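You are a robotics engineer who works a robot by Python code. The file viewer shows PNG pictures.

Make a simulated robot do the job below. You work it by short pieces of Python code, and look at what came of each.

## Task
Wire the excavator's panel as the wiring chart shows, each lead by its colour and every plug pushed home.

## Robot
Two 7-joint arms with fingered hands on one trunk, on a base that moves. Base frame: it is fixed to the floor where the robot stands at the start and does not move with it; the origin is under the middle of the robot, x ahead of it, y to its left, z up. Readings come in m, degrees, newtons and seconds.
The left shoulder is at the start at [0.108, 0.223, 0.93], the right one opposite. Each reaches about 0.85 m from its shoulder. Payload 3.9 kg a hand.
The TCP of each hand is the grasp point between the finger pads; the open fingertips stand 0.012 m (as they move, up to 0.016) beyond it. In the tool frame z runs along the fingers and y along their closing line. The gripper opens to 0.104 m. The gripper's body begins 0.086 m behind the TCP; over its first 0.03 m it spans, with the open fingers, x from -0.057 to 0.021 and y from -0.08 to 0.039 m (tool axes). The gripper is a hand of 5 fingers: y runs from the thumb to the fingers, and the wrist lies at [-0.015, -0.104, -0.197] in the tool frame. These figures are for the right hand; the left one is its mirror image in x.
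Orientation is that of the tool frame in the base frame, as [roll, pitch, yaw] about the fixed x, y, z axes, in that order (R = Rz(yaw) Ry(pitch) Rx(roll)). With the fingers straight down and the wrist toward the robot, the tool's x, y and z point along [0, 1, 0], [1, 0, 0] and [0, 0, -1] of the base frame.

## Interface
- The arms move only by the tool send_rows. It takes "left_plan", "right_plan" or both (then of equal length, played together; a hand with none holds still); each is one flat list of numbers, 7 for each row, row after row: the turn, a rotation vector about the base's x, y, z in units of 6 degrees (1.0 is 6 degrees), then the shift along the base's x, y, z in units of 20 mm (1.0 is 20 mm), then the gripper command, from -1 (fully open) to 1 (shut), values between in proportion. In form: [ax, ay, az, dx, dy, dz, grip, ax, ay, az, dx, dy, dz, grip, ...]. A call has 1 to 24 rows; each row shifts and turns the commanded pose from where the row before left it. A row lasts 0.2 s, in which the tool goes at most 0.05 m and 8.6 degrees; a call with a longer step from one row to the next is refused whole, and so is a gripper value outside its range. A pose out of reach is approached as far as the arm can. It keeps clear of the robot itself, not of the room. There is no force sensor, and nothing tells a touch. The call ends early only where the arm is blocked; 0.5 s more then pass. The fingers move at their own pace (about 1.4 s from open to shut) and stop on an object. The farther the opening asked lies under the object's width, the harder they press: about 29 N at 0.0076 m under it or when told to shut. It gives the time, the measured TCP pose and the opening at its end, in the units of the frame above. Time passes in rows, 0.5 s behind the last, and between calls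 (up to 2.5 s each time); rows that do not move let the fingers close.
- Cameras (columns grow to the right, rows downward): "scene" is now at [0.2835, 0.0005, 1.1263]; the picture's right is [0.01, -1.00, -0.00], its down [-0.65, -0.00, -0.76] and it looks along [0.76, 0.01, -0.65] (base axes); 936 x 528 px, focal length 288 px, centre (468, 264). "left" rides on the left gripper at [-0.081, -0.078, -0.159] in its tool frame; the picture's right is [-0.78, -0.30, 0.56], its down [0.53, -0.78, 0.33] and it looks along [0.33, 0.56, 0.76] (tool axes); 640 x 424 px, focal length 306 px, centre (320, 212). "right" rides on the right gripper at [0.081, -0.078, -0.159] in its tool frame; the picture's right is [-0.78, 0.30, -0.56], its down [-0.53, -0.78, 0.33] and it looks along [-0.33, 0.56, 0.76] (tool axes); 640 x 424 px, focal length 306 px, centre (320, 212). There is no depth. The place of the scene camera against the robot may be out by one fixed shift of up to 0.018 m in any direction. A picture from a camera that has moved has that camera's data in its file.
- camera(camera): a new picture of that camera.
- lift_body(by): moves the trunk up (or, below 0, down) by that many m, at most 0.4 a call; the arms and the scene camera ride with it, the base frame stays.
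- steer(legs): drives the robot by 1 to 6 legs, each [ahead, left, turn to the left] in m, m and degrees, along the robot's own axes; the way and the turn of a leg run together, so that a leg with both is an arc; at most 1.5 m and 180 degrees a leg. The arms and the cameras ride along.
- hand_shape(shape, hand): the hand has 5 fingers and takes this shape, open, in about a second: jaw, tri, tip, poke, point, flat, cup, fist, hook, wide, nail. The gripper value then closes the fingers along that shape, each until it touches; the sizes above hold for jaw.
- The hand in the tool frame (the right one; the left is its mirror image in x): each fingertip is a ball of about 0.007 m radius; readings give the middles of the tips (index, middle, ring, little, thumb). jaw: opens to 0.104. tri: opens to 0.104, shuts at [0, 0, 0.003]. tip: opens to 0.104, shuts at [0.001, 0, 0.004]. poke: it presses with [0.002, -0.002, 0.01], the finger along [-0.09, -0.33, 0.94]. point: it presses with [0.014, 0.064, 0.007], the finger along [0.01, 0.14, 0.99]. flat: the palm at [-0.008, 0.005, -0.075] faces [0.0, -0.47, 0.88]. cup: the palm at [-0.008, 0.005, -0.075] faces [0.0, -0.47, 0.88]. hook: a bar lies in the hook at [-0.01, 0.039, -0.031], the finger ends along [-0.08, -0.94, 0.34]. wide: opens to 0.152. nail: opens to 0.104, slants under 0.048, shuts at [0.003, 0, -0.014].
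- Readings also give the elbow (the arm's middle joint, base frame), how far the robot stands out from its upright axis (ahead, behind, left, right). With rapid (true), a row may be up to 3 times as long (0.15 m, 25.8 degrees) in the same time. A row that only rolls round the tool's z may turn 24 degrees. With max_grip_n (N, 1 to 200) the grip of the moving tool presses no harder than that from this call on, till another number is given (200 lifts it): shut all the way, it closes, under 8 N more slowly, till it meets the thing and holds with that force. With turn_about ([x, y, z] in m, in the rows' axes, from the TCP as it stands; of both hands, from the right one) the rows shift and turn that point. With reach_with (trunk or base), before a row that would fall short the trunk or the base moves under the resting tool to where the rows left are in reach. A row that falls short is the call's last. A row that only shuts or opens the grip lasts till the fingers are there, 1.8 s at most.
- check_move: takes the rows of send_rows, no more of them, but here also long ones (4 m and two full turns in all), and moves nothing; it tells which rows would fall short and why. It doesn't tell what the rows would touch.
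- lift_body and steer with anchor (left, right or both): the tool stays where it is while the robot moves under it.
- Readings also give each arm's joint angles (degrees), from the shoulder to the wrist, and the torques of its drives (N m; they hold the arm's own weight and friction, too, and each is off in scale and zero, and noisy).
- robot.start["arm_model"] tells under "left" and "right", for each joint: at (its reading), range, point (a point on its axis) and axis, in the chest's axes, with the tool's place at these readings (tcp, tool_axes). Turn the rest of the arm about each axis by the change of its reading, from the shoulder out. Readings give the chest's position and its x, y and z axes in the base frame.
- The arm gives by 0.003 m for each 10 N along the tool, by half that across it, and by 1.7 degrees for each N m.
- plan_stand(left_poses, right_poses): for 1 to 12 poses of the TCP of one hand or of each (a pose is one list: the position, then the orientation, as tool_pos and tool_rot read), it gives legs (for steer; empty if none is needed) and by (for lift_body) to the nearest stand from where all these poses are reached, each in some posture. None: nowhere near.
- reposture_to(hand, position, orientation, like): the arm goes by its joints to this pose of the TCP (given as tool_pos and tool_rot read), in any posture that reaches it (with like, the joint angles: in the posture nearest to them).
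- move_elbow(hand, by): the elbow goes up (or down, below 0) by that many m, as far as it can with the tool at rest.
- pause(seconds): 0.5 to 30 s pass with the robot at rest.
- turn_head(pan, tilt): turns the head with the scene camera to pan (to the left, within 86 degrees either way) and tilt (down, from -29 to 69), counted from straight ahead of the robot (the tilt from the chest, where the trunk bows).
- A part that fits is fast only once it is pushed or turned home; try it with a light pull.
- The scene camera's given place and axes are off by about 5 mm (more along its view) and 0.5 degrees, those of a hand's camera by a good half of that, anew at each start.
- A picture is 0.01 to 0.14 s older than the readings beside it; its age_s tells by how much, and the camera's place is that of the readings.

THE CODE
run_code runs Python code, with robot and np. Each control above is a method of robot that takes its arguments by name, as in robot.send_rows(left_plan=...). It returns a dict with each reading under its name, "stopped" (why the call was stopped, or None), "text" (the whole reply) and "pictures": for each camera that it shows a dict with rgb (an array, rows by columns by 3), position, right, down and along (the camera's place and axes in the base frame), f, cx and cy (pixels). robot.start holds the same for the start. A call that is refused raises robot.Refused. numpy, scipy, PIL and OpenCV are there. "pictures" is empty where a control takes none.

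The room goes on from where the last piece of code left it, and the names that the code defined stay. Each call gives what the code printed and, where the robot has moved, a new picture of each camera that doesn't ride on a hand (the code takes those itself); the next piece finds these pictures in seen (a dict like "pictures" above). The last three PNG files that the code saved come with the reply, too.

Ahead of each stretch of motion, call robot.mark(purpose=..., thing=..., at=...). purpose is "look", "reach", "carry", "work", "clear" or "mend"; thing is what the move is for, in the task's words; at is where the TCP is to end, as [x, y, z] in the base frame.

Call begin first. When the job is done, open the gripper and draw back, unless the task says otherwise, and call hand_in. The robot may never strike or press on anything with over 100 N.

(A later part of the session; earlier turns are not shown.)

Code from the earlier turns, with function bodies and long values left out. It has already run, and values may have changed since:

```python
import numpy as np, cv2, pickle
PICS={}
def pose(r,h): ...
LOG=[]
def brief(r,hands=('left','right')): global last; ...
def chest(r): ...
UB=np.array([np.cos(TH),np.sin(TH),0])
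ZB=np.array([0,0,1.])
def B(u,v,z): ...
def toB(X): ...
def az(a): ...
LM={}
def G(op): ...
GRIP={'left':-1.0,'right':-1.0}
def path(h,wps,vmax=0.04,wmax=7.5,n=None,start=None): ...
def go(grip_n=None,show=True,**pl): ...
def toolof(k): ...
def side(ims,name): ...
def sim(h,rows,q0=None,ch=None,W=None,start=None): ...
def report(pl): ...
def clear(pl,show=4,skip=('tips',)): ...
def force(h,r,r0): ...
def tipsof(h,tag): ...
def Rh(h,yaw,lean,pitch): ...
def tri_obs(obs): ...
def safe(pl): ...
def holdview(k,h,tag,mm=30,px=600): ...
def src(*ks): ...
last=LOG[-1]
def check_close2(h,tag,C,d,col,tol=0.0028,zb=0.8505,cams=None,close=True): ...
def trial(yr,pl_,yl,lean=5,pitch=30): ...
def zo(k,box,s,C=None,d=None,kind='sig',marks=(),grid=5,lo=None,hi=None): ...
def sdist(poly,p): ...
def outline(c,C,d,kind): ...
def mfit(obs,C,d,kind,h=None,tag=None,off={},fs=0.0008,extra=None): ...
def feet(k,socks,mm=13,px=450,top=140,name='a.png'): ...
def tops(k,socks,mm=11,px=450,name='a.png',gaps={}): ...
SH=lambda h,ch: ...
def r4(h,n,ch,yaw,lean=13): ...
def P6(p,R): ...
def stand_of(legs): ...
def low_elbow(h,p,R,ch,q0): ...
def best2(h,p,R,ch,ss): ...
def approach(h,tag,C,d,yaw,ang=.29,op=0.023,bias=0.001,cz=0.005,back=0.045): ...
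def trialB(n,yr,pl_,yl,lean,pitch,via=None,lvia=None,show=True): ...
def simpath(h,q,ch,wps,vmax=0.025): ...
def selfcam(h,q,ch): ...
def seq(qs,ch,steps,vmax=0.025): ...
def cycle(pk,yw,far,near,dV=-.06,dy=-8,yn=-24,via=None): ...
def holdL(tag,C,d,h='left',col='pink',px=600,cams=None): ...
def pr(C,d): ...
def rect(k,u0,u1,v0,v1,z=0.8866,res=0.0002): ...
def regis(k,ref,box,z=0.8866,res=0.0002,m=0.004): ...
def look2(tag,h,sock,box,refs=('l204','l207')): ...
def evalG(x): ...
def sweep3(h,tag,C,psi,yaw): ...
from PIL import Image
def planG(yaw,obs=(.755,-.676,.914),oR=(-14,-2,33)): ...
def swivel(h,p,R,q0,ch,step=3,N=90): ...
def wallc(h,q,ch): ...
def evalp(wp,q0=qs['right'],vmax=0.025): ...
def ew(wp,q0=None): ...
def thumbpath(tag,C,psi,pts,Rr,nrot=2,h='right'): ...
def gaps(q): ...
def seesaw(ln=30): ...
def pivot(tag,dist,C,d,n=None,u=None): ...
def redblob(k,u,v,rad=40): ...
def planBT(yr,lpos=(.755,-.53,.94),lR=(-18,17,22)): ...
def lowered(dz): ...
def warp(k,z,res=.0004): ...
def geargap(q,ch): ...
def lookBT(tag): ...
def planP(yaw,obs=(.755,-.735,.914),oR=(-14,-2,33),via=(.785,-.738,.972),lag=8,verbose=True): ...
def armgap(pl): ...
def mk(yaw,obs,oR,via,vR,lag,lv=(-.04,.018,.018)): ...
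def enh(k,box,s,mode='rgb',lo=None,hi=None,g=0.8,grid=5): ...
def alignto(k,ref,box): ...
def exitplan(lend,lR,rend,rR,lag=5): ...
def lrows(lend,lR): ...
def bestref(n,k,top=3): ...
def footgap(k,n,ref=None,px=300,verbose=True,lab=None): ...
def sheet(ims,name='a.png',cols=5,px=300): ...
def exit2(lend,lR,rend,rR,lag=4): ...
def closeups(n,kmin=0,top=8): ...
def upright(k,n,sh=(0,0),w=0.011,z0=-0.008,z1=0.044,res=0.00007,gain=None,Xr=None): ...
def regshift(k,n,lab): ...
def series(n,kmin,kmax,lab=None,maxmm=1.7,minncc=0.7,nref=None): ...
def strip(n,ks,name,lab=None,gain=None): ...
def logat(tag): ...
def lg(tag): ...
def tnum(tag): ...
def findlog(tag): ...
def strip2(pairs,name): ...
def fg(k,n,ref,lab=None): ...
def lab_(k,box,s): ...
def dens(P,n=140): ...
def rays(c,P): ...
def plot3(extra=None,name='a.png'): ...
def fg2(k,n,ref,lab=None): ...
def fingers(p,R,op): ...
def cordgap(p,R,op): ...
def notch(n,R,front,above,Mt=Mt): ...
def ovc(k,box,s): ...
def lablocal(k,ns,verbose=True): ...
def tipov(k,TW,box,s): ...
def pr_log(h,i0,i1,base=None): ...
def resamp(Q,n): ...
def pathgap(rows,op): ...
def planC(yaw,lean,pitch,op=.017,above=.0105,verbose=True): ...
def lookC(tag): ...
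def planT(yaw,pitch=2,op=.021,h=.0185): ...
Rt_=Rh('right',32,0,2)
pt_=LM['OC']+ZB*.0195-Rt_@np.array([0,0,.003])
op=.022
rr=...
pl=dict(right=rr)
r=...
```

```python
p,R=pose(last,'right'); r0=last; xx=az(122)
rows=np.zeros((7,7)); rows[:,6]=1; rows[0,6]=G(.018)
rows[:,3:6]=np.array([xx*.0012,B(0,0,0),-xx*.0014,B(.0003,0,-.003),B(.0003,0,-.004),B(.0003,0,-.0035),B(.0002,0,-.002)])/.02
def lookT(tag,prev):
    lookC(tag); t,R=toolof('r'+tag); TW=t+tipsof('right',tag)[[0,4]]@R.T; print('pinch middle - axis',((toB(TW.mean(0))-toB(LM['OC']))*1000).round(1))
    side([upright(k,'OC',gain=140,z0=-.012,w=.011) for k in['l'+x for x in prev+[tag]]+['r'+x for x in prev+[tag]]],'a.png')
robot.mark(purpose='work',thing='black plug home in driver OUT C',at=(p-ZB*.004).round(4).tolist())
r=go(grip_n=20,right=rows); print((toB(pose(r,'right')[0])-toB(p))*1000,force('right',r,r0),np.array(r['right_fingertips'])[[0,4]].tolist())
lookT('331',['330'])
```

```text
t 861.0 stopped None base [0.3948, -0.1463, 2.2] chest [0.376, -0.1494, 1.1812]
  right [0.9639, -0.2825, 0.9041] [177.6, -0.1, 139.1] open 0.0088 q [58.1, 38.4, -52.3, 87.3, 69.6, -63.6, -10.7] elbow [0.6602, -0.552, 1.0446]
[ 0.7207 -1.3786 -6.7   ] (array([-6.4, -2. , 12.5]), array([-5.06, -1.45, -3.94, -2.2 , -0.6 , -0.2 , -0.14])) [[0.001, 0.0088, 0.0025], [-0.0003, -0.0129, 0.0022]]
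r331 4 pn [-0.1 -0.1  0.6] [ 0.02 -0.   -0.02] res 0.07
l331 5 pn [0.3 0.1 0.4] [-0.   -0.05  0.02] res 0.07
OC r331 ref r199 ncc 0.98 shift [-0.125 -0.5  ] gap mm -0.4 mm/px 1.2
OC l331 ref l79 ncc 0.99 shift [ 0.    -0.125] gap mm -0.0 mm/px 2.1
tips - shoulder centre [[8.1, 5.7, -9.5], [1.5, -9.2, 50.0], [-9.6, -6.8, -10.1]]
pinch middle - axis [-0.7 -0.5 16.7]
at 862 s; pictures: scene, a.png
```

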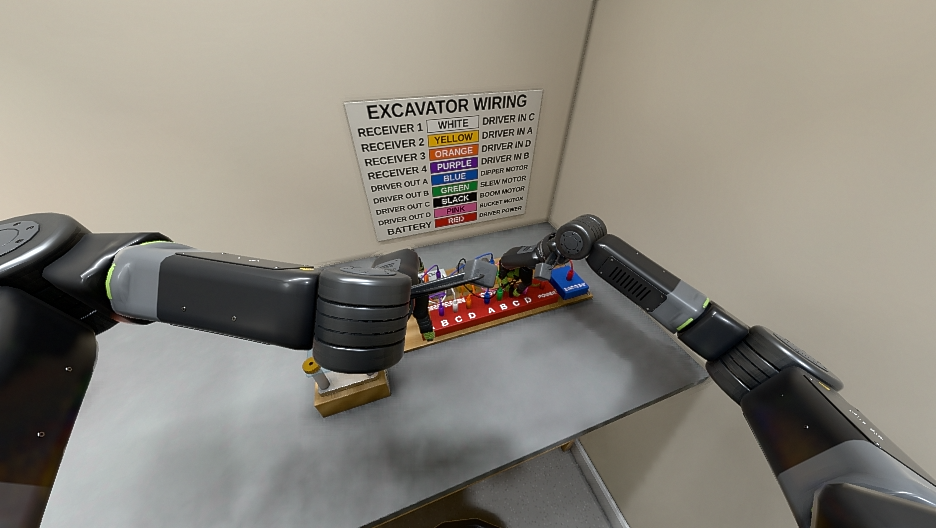

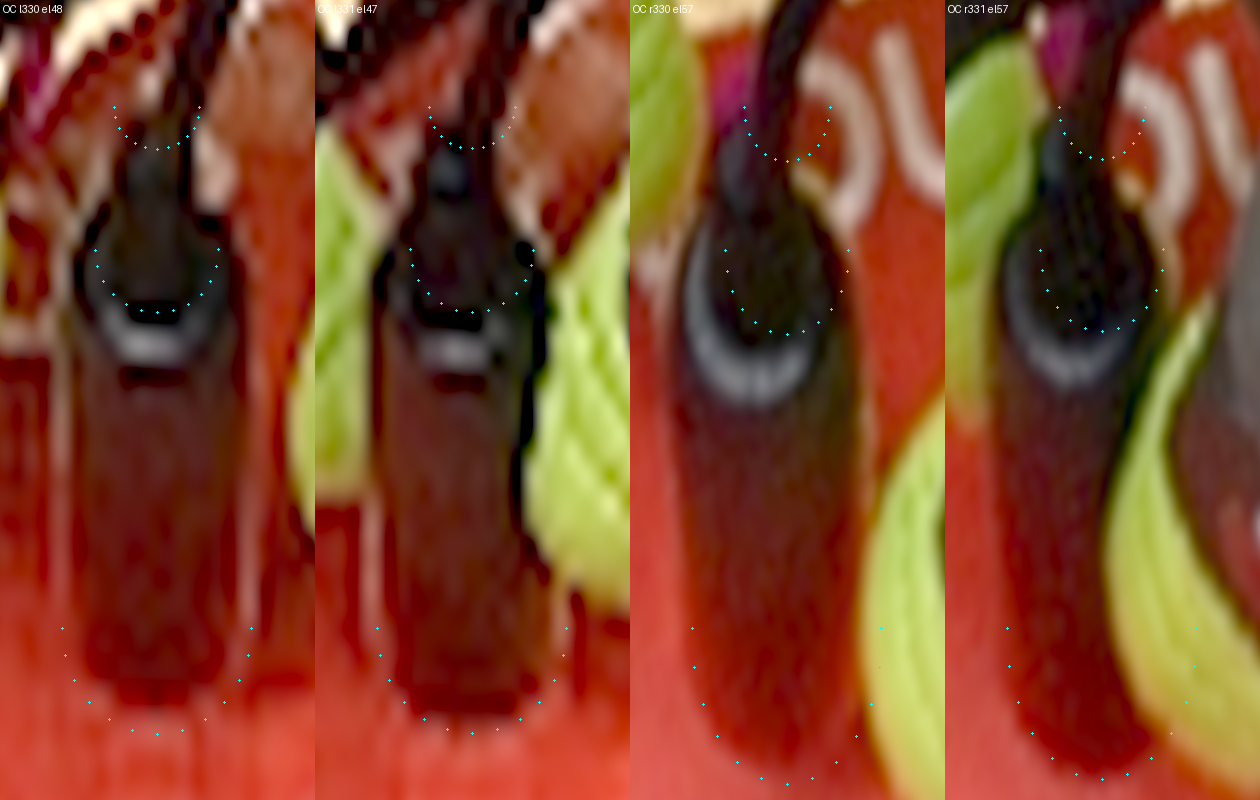

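```python
p,R=pose(last,'right')
rows=np.zeros((4,7)); rows[:,6]=1; xx=az(117)
rows[:,3:6]=np.array([-xx*.0012+B(0,0,-.001),-xx*.001+B(.0003,0,-.003),B(.0003,0,-.003),B(.0002,0,-.002)])/.02
robot.mark(purpose='work',thing='black plug home in driver OUT C',at=(p-xx*.002-ZB*.001).round(4).tolist())
r=go(grip_n=25,right=rows); print((toB(pose(r,'right')[0])-toB(p))*1000,force('right',r,r0),np.array(r['right_fingertips'])[[0,4]].tolist())
lookT('332',['330','331'])
```

```text
t 863.0 stopped None base [0.3948, -0.1463, 2.2] chest [0.3764, -0.1481, 1.1827]
  right [0.9663, -0.2832, 0.9028] [177.2, 0.2, 139.1] open 0.0084 q [57.8, 38.2, -52.2, 86.4, 69.8, -62.8, -11.7] elbow [0.6586, -0.5519, 1.0408]
[ 2.0808 -1.3857 -1.3   ] (array([-6.4, -1.8, 19.8]), array([-9.11, -1.11, -6.69, -3.56, -0.88, -0.97, -0.2 ])) [[0.0012, 0.0079, 0.0023], [-0.0012, -0.0126, 0.0038]]
r332 4 pn [ 0.7 -0.3  0.4] [-0.02 -0.04 -0.  ] res 0.1
l332 5 pn [-0.   0.2  0.6] [-0.02 -0.04  0.02] res 0.11
OC r332 ref r199 ncc 0.98 shift [ 0.125 -0.375] gap mm -1.8 mm/px 1.2
OC l332 ref l79 ncc 0.99 shift [-0.125 -0.125] gap mm -0.1 mm/px 2.1
tips - shoulder centre [[14.6, 2.9, -19.1], [8.4, -13.2, 41.7], [-1.5, -9.8, -21.5]]
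pinch middle - axis [ 6.5 -3.4  6.2]
at 864 s; pictures: scene, a.png
```

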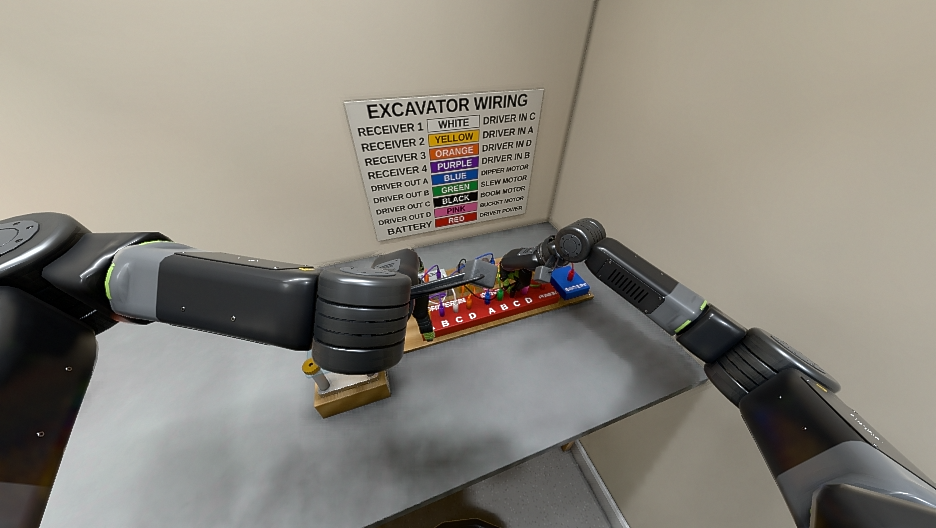

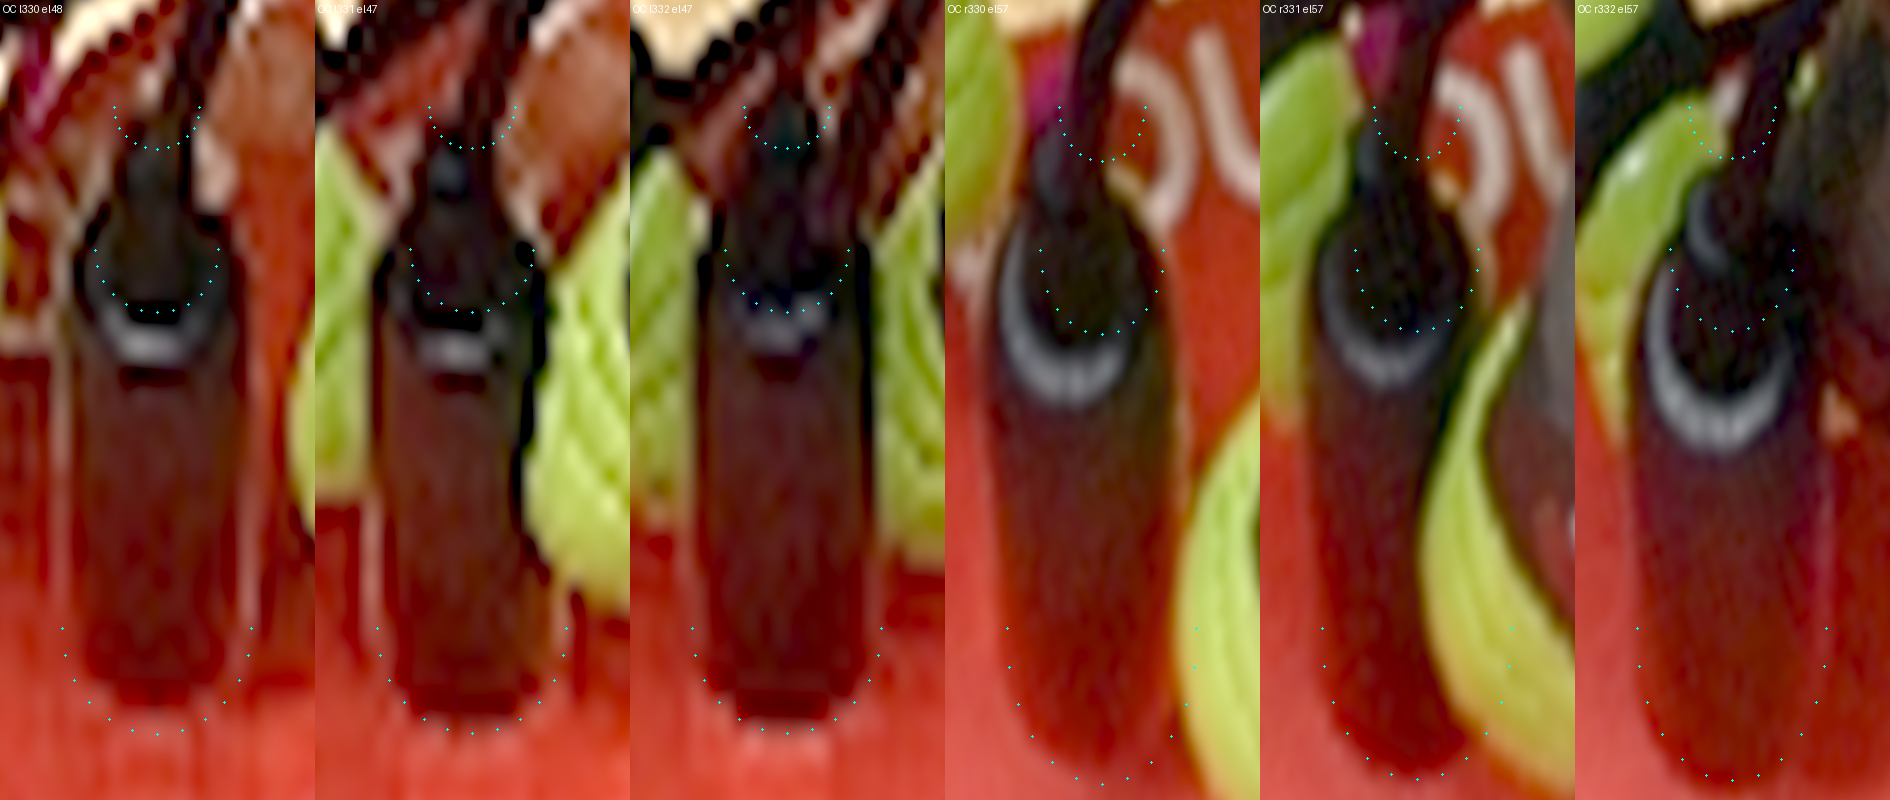

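```python
r=robot.pause(seconds=0.5); brief(r,('right',)); print(force('right',r,r0),np.array(r['right_fingertips'])[[0,1,4]].tolist())
lookT('333',['331','332'])
t,R=toolof('r333'); TW=t+tipsof('right','333')[[0,4]]@R.T
side([tipov('l333',TW,(480,115,590,225),6.4),tipov('r333',TW,(250,195,380,325),5.4)],'b.png')
```

```text
t 866.4 stopped None base [0.3949, -0.1463, 2.2] chest [0.3786, -0.1481, 1.1811]
  right [0.9712, -0.2824, 0.8949] [177.2, 0.1, 139.0] open 0.0038 q [57.4, 38.0, -52.3, 86.1, 69.3, -62.0, -11.8] elbow [0.6612, -0.5498, 1.0389]
(array([10.7, -1.2,  7. ]), array([-6.52,  0.65, -5.07, -0.25,  0.8 , -2.88,  0.03])) [[0.0035, 0.0019, 0.0018], [-0.0094, -0.003, -0.059], [-0.0059, 0.0009, -0.0024]]
r333 4 pn [-0.3  0.4 -0.2] [-0.03  0.01  0.02] res 0.15
l333 5 pn [ 0.6 -0.1 -0.2] [ 0.   -0.04  0.04] res 0.13
OC r333 ref r199 ncc 0.98 shift [-0.125 -0.5  ] gap mm -1.7 mm/px 1.1
OC l333 ref l79 ncc 0.99 shift [ 0.125 -0.125] gap mm -0.7 mm/px 2.1
tips - shoulder centre [[8.1, 1.8, -18.4], [8.0, -13.1, 42.1], [12.0, -6.8, -14.2]]
pinch middle - axis [10.  -2.5 10.2]
at 867 s; pictures: scene, a.png, b.png
```

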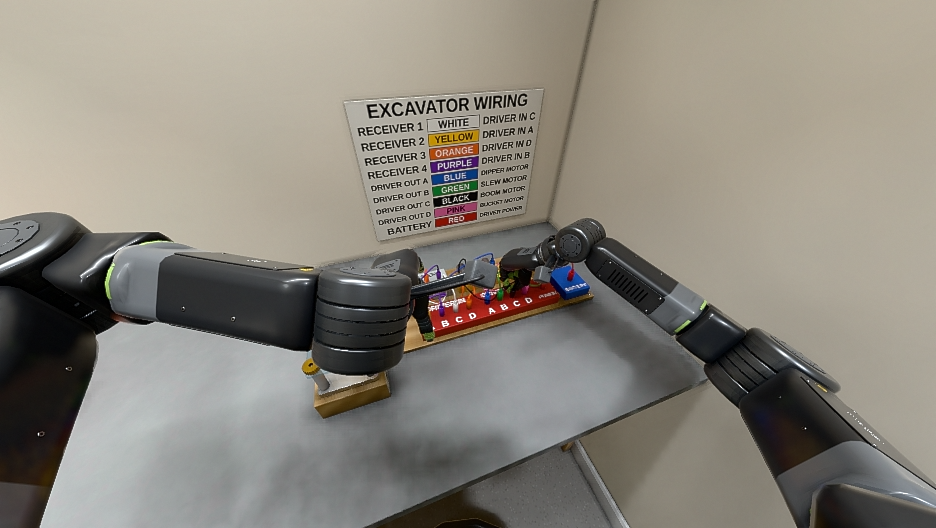

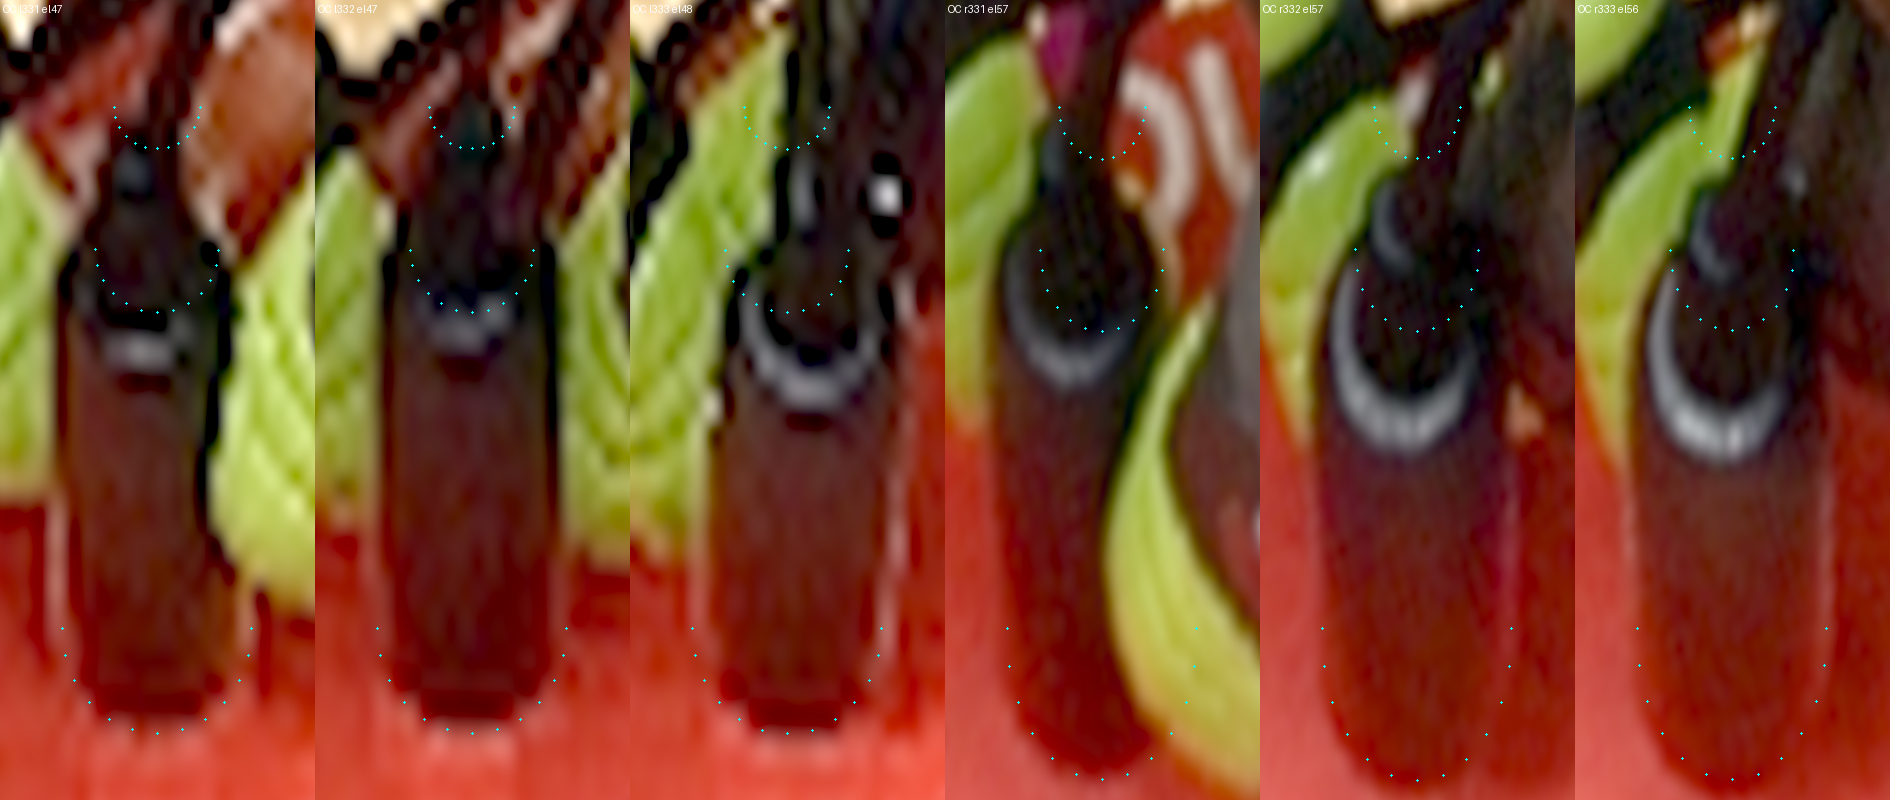

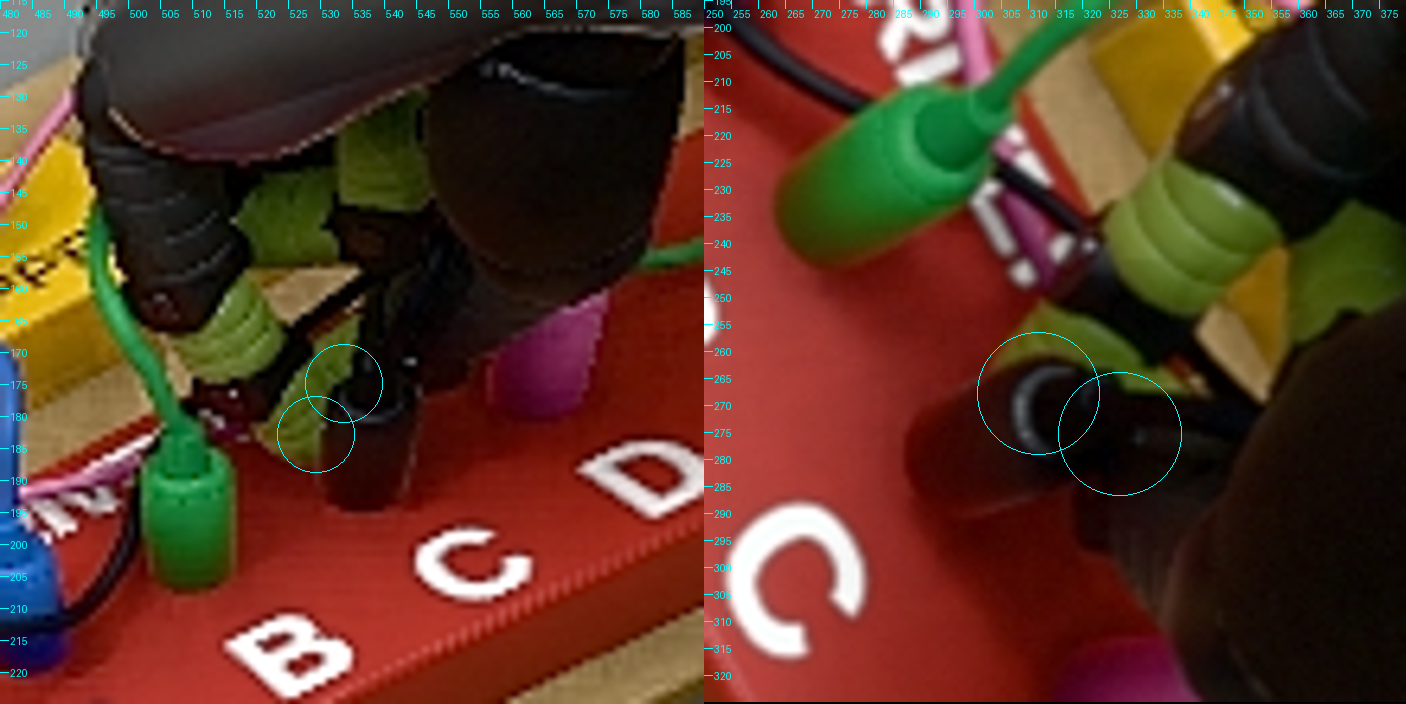

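```python
p,R=pose(last,'right'); xx=az(122); yy=az(32)
t,Rt=toolof('r333'); c0=t+Rt@np.array([0,0,.003]); print('tool centre',((toB(c0)-toB(LM['OC']))*1000).round(1))
rows=np.zeros((5,7)); rows[:,6]=[1,1,G(.024),G(.024),G(.024)]
d1=-xx*.002+UB*.003+ZB*.005; d2=-xx*.001+UB*.001+ZB*.003
# spring-back of the arm when the load is off: about -2 mm in U
goal=LM['OC']+ZB*.020; rest=goal-(c0+d1+d2+B(-.002,0,-.003)); print(toB(rest)*1000)
rows[:,3:6]=np.array([d1,d2,0*d1,rest*.6,rest*.4])/.02
robot.mark(purpose='mend',thing='pinch slid off the black plug in driver OUT C',at=goal.round(4).tolist())
r=go(grip_n=12,right=rows); print(force('right',r,r0),np.array(r['right_fingertips'])[[0,4]].tolist())
lookT('334',['330','333'])
t,R=toolof('r334'); TW=t+tipsof('right','334')[[0,4]]@R.T
side([tipov('l334',TW,(480,115,590,225),6.4),tipov('r334',TW,(250,195,380,325),5.4)],'b.png')
```

```text
tool centre [ 8.3 -2.2  6.8]
[-11.9306   4.7019   8.1814]
t 869.7 stopped None base [0.3949, -0.1463, 2.2] chest [0.3786, -0.1478, 1.1822]
  right [0.9602, -0.2834, 0.9036] [177.9, -0.1, 139.3] open 0.0255 q [57.5, 39.1, -52.1, 88.7, 69.5, -63.8, -10.0] elbow [0.657, -0.5554, 1.0434]
(array([-0.9, -0.5, -0.8]), array([ 0.77, -0.53,  0.36,  0.02,  0.11, -0.01, -0.03])) [[-0.0002, 0.0208, 0.0045], [0.0003, -0.0196, 0.003]]
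r334 4 pn [-0.8 -0.5 -1.2] [-0.04  0.05 -0.07] res 0.1
l334 5 pn [ 1.5 -0.6 -0.6] [-0.01 -0.09  0.01] res 0.21
OC r334 ref r199 ncc 0.95 shift [-0.125 -0.5  ] gap mm -0.7 mm/px 1.2
OC l334 ref l79 ncc 0.98 shift [-0.125 -0.125] gap mm -0.4 mm/px 2.1
tips - shoulder centre [[14.7, 10.9, -12.4], [-3.3, -11.3, 37.8], [-19.9, -10.0, -12.4]]
pinch middle - axis [-2.6  0.4 14.1]
at 870 s; pictures: scene, a.png, b.png
```

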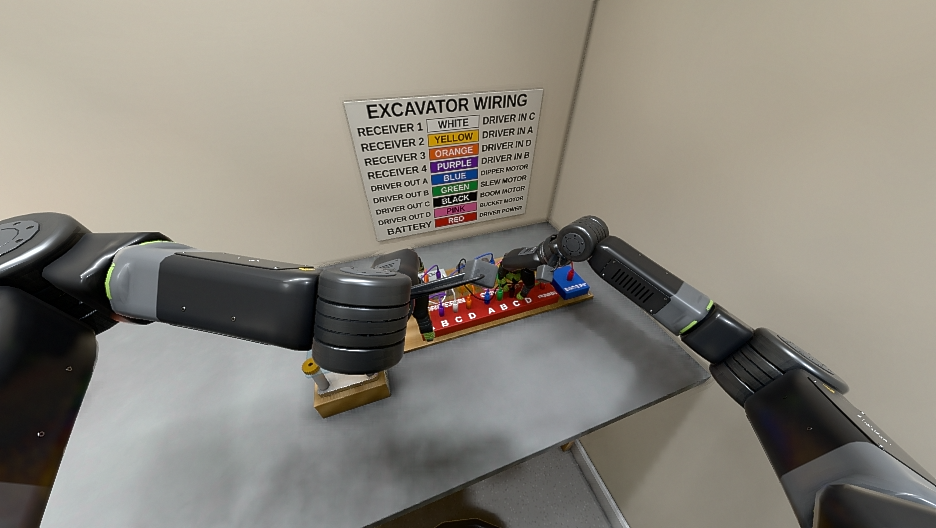

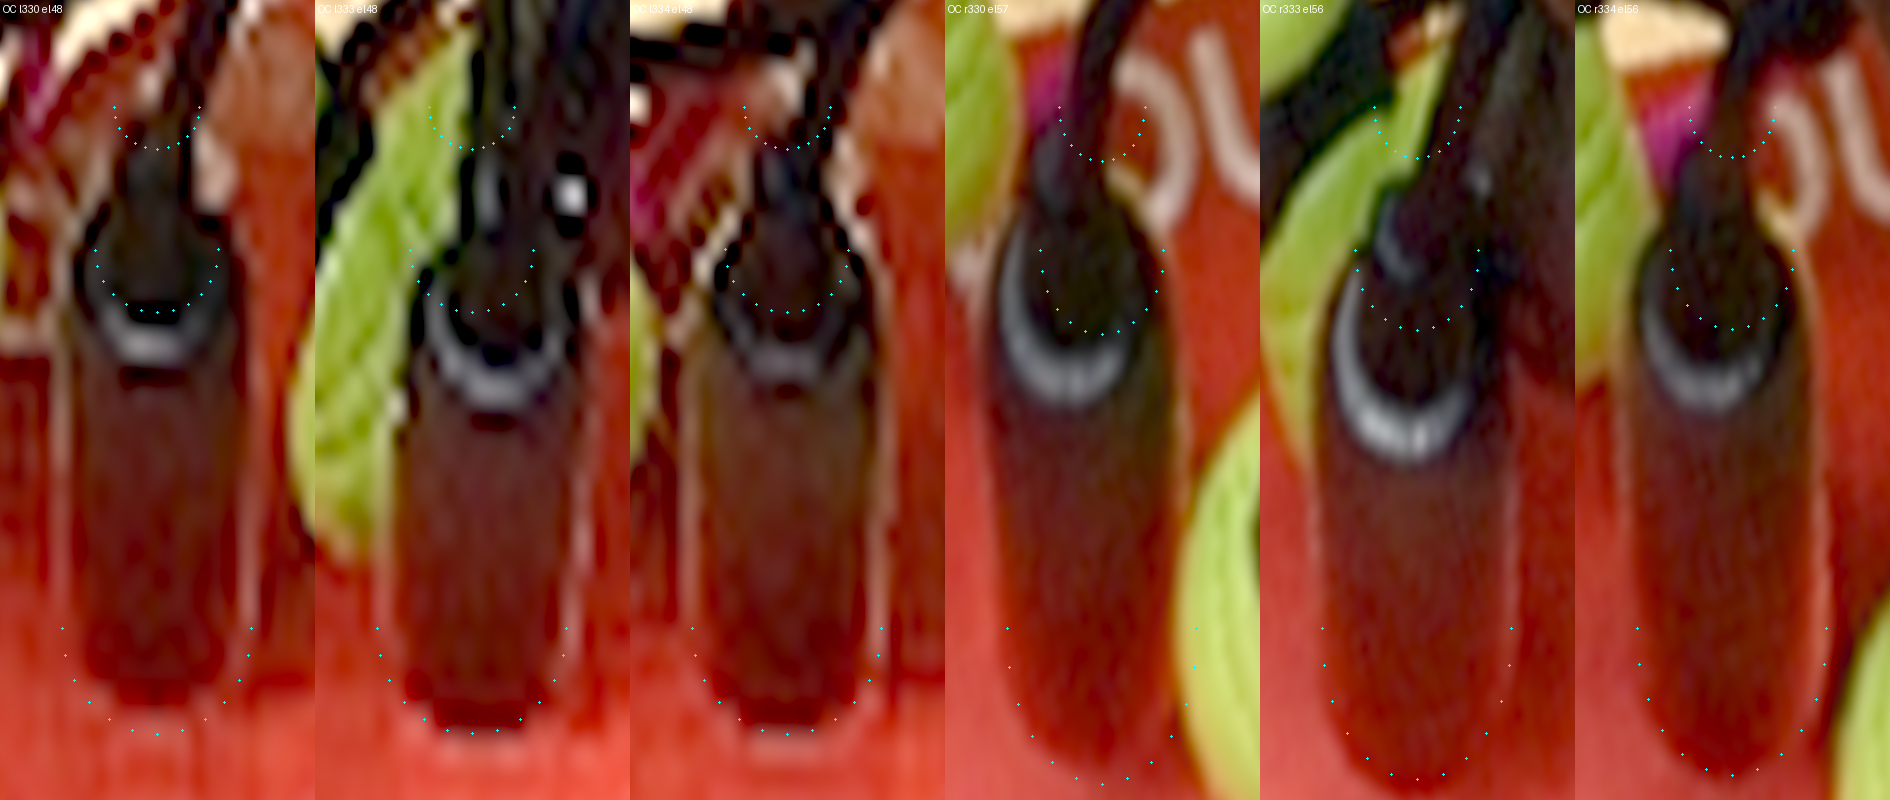

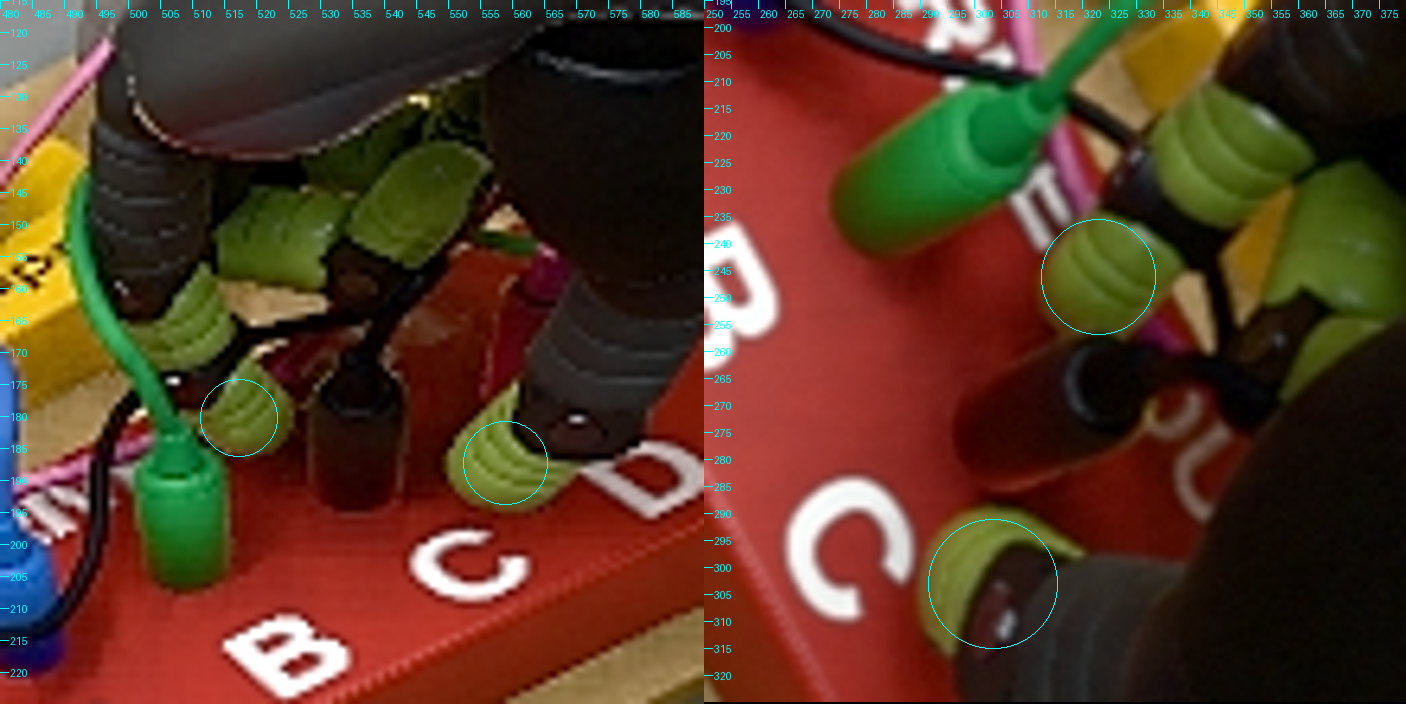

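```python
p,R=pose(last,'right')
st=[(B(.0012,.0007,.003),G(.02)),(B(0,0,0),1),(B(.0010,-.0010,-.002),1),(B(.0009,-.0006,-.004),1),(B(.0002,0,-.003),1),(B(0,0,0),1),(B(-.0002,0,.004),1),(B(-.0003,0,.003),1),(B(0,0,0),G(.023))]
rows=np.array([np.r_[0,0,0,d_/.02,g_] for d_,g_ in st])
robot.mark(purpose='work',thing='black plug upright and home in driver OUT C',at=(p+B(.003,-.001,.001)).round(4).tolist())
r=go(grip_n=14,right=rows); print(force('right',r,r0),np.array(r['right_fingertips'])[[0,4]].tolist())
lookT('335',['312','334'] if False else ['330','334'])
```

```text
t 874.5 stopped None base [0.395, -0.1464, 2.2] chest [0.3769, -0.1487, 1.182]
  right [0.9626, -0.2837, 0.9069] [177.7, 0.0, 139.1] open 0.0264 q [57.9, 38.8, -51.9, 88.1, 69.6, -64.0, -10.4] elbow [0.6605, -0.5525, 1.0441]
(array([-2.6, -1. ,  2.5]), array([-0.73, -0.77, -0.65, -0.32, -0.11,  0.31,  0.03])) [[-0.0012, 0.0263, 0.0049], [-0.0007, -0.0195, 0.0028]]
r335 4 pn [-0.7 -0.9  0.5] [-0.03  0.01 -0.01] res 0.07
l335 5 pn [ 1.4 -0.6 -0.5] [-0.02 -0.1   0.02] res 0.22
OC r335 ref r199 ncc 0.98 shift [-0.25 -0.5 ] gap mm 5.1 mm/px 1.2
OC l335 ref l79 ncc 0.99 shift [-0.125 -0.125] gap mm 3.6 mm/px 2.1
tips - shoulder centre [[22.5, 11.7, -10.0], [-1.3, -11.6, 39.1], [-16.8, -12.0, -9.7]]
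pinch middle - axis [ 2.9 -0.1 16.6]
at 875 s; pictures: scene, a.png
```

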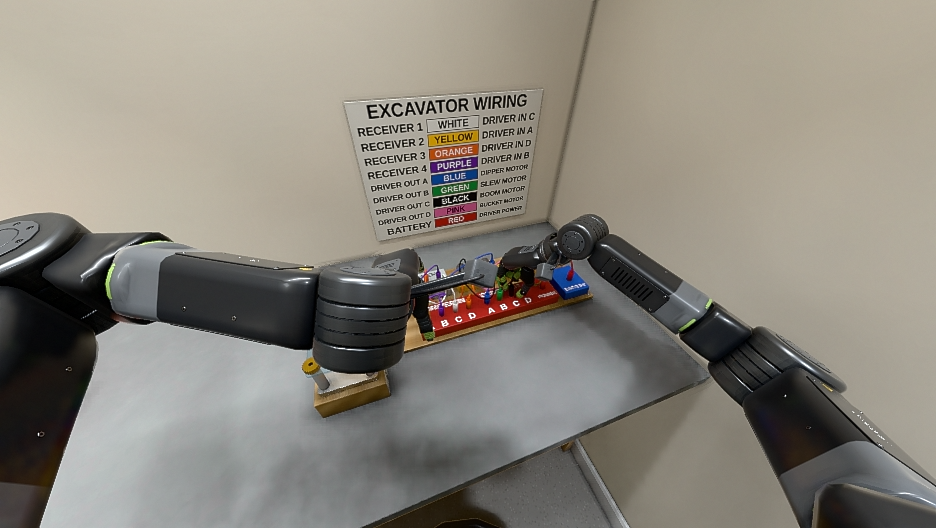

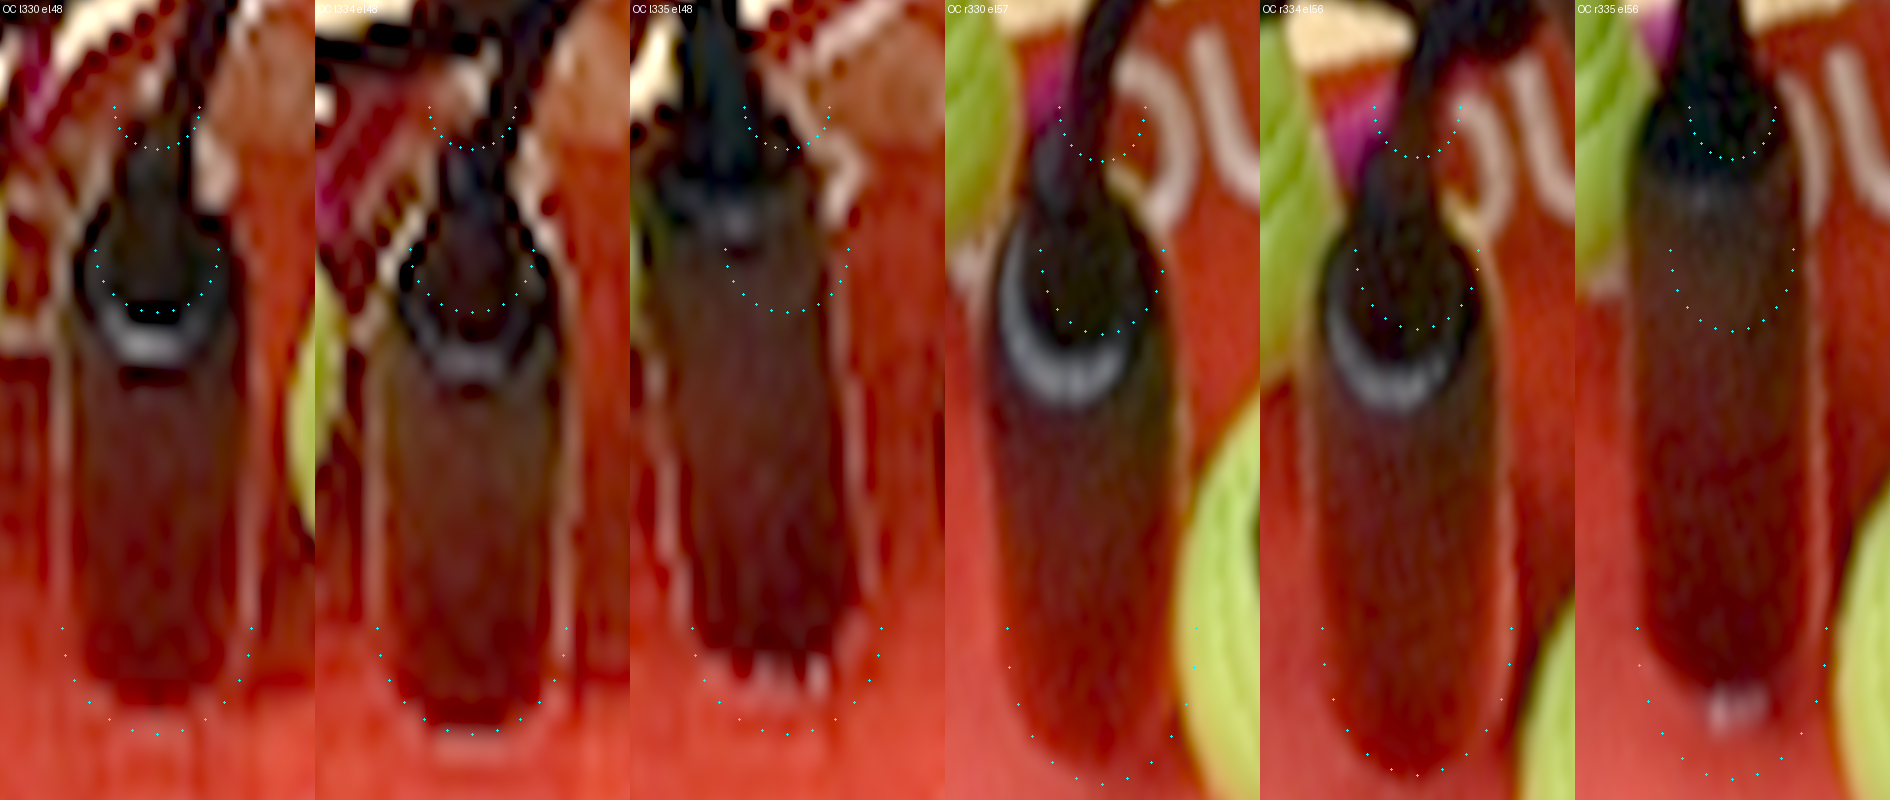

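```python
C=LM['OC']+ZB*.0173+B(.0015,.0015,0); d=-ZB-az(45)*.11; d/=np.linalg.norm(d)
side([zo('l335',(510,145,560,200),13,C,d,'pow',marks=[LM['OC']],hi=90),zo('r335',(280,240,350,300),11.9,C,d,'pow',marks=[LM['OC']],hi=90)],'a.png')
side([enh('l335',(510,145,560,200),13,hi=70,g=0.7),enh('r335',(280,240,350,300),11.9,hi=70,g=0.7)],'b.png')
side([enh('l335',(470,110,600,230),5.5,hi=140,g=0.65),enh('r335',(240,180,400,330),4.4,hi=140,g=0.65)],'c.png')
```

```text
at 875 s; pictures: a.png, b.png, c.png
```

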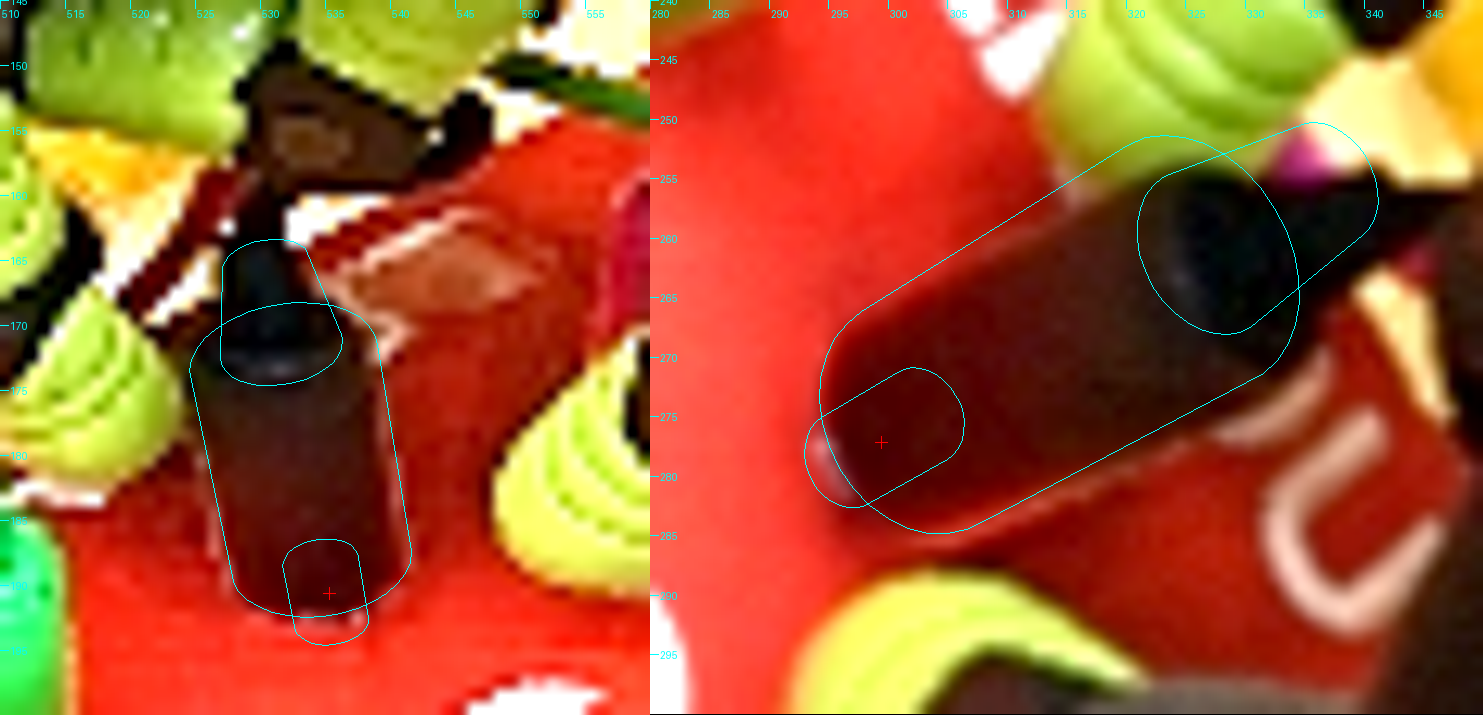

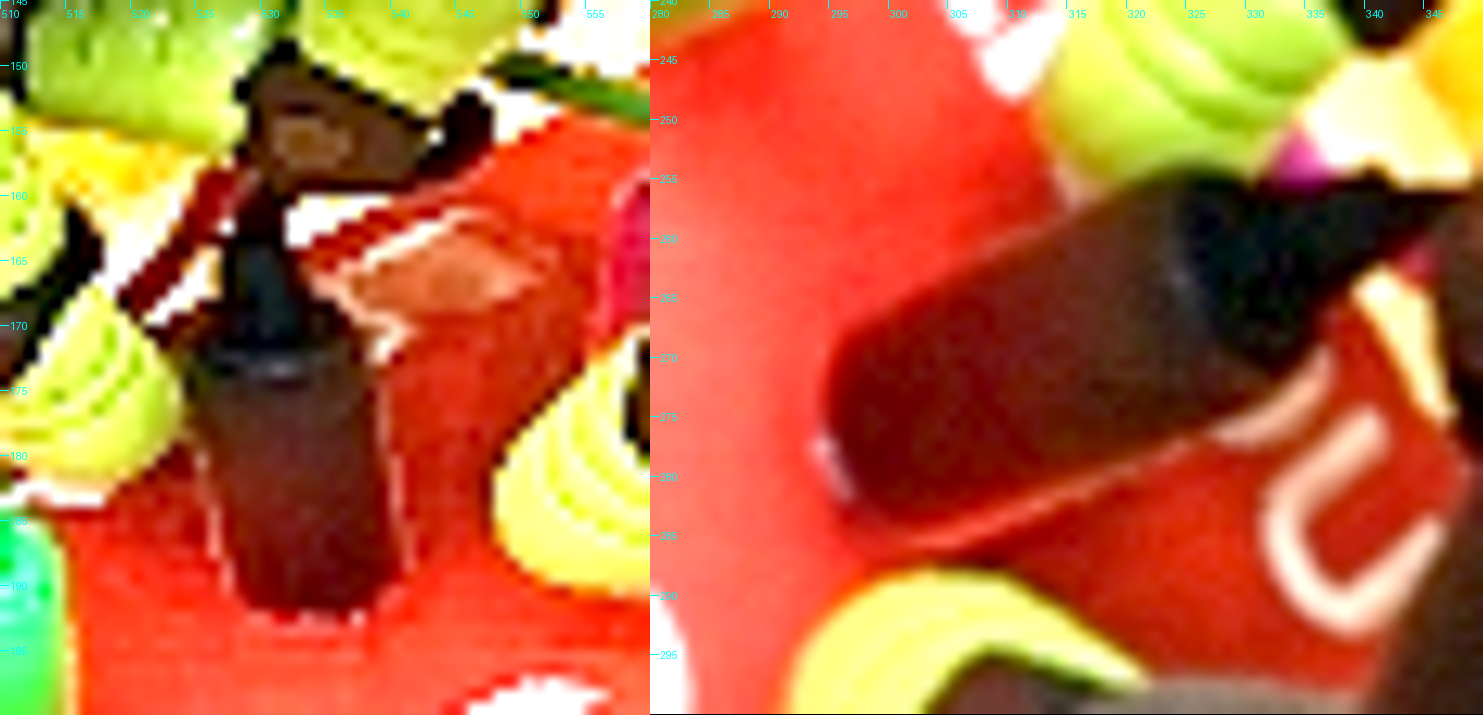

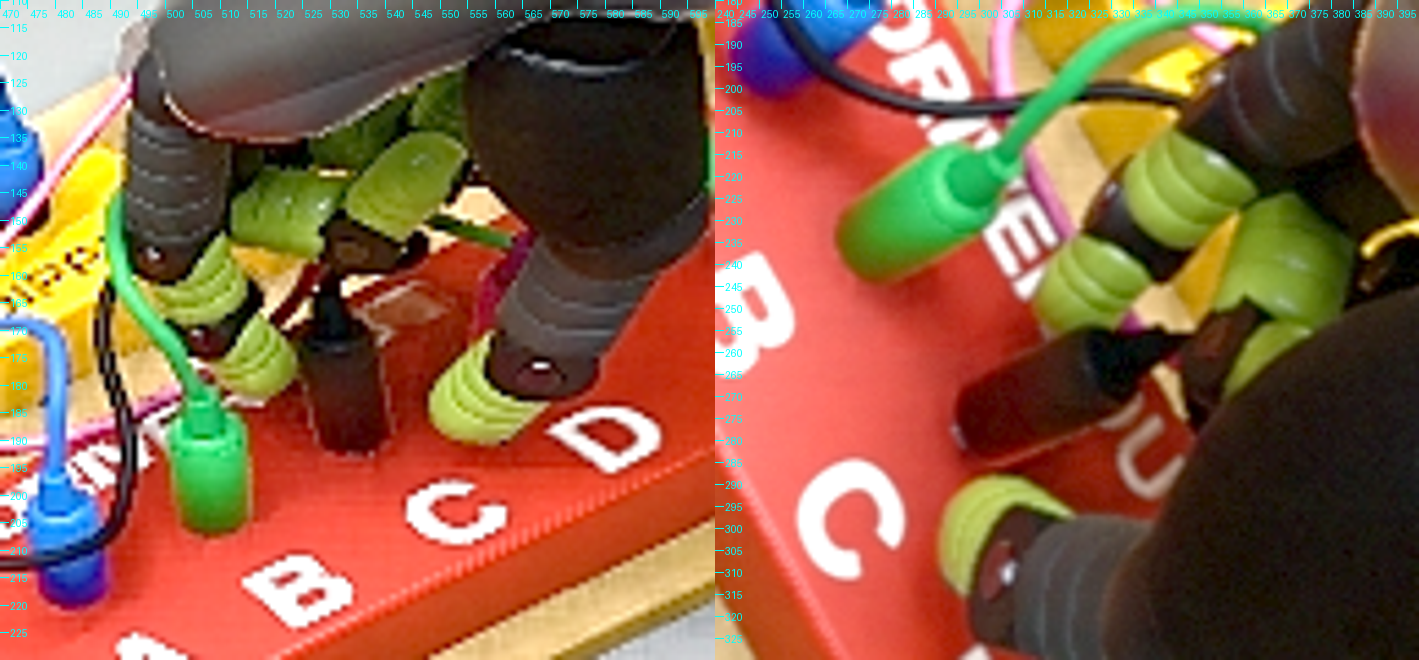

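```python
p,R=pose(last,'right'); r2=last
rows=path('right',[(p+B(-.002,.003,.014),R,G(.023),0.007),(p+B(-.005,.006,.030),Rh('right',32,0,7),G(.023),0.008)],wmax=4)
pl=dict(right=rows)
if safe(pl):
    robot.mark(purpose='mend',thing='black cord under the curled finger',at=(p+B(-.005,.006,.030)).round(4).tolist())
    r=go(**pl); print(force('right',r,r2))
    lookT('336',['334','335'])
    side([enh('l336',(470,90,610,230),5.1,hi=140,g=0.65),enh('r336',(230,170,410,340),4.2,hi=140,g=0.65)],'c.png')
```

```text
safe
t 879.0 stopped None base [0.3949, -0.1463, 2.2] chest [0.3775, -0.147, 1.182]
  right [0.9548, -0.2787, 0.9349] [173.5, -0.1, 139.4] open 0.0228 q [57.2, 41.1, -49.4, 93.2, 70.6, -62.8, -8.7] elbow [0.6515, -0.5654, 1.0473]
(array([ 2.3,  1.9, -3.3]), array([1.1 , 1.21, 1.36, 0.21, 0.09, 0.02, 0.  ]))
r336 4 pn [ 0.3  0.7 -1.4] [ 0.01  0.03 -0.06] res 0.1
l336 5 pn [ 1.3 -0.6 -0.4] [-0.02 -0.1   0.01] res 0.2
OC r336 ref r199 ncc 0.98 shift [ 0.25 -0.5 ] gap mm 2.6 mm/px 1.4
OC l336 ref l79 ncc 0.99 shift [-0.125 -0.125] gap mm 2.6 mm/px 2.1
tips - shoulder centre [[9.0, 15.8, 20.7], [-9.0, -7.6, 68.1], [-21.6, -5.2, 16.9]]
pinch middle - axis [-6.3  5.3 45.3]
at 880 s; pictures: scene, a.png, c.png
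```

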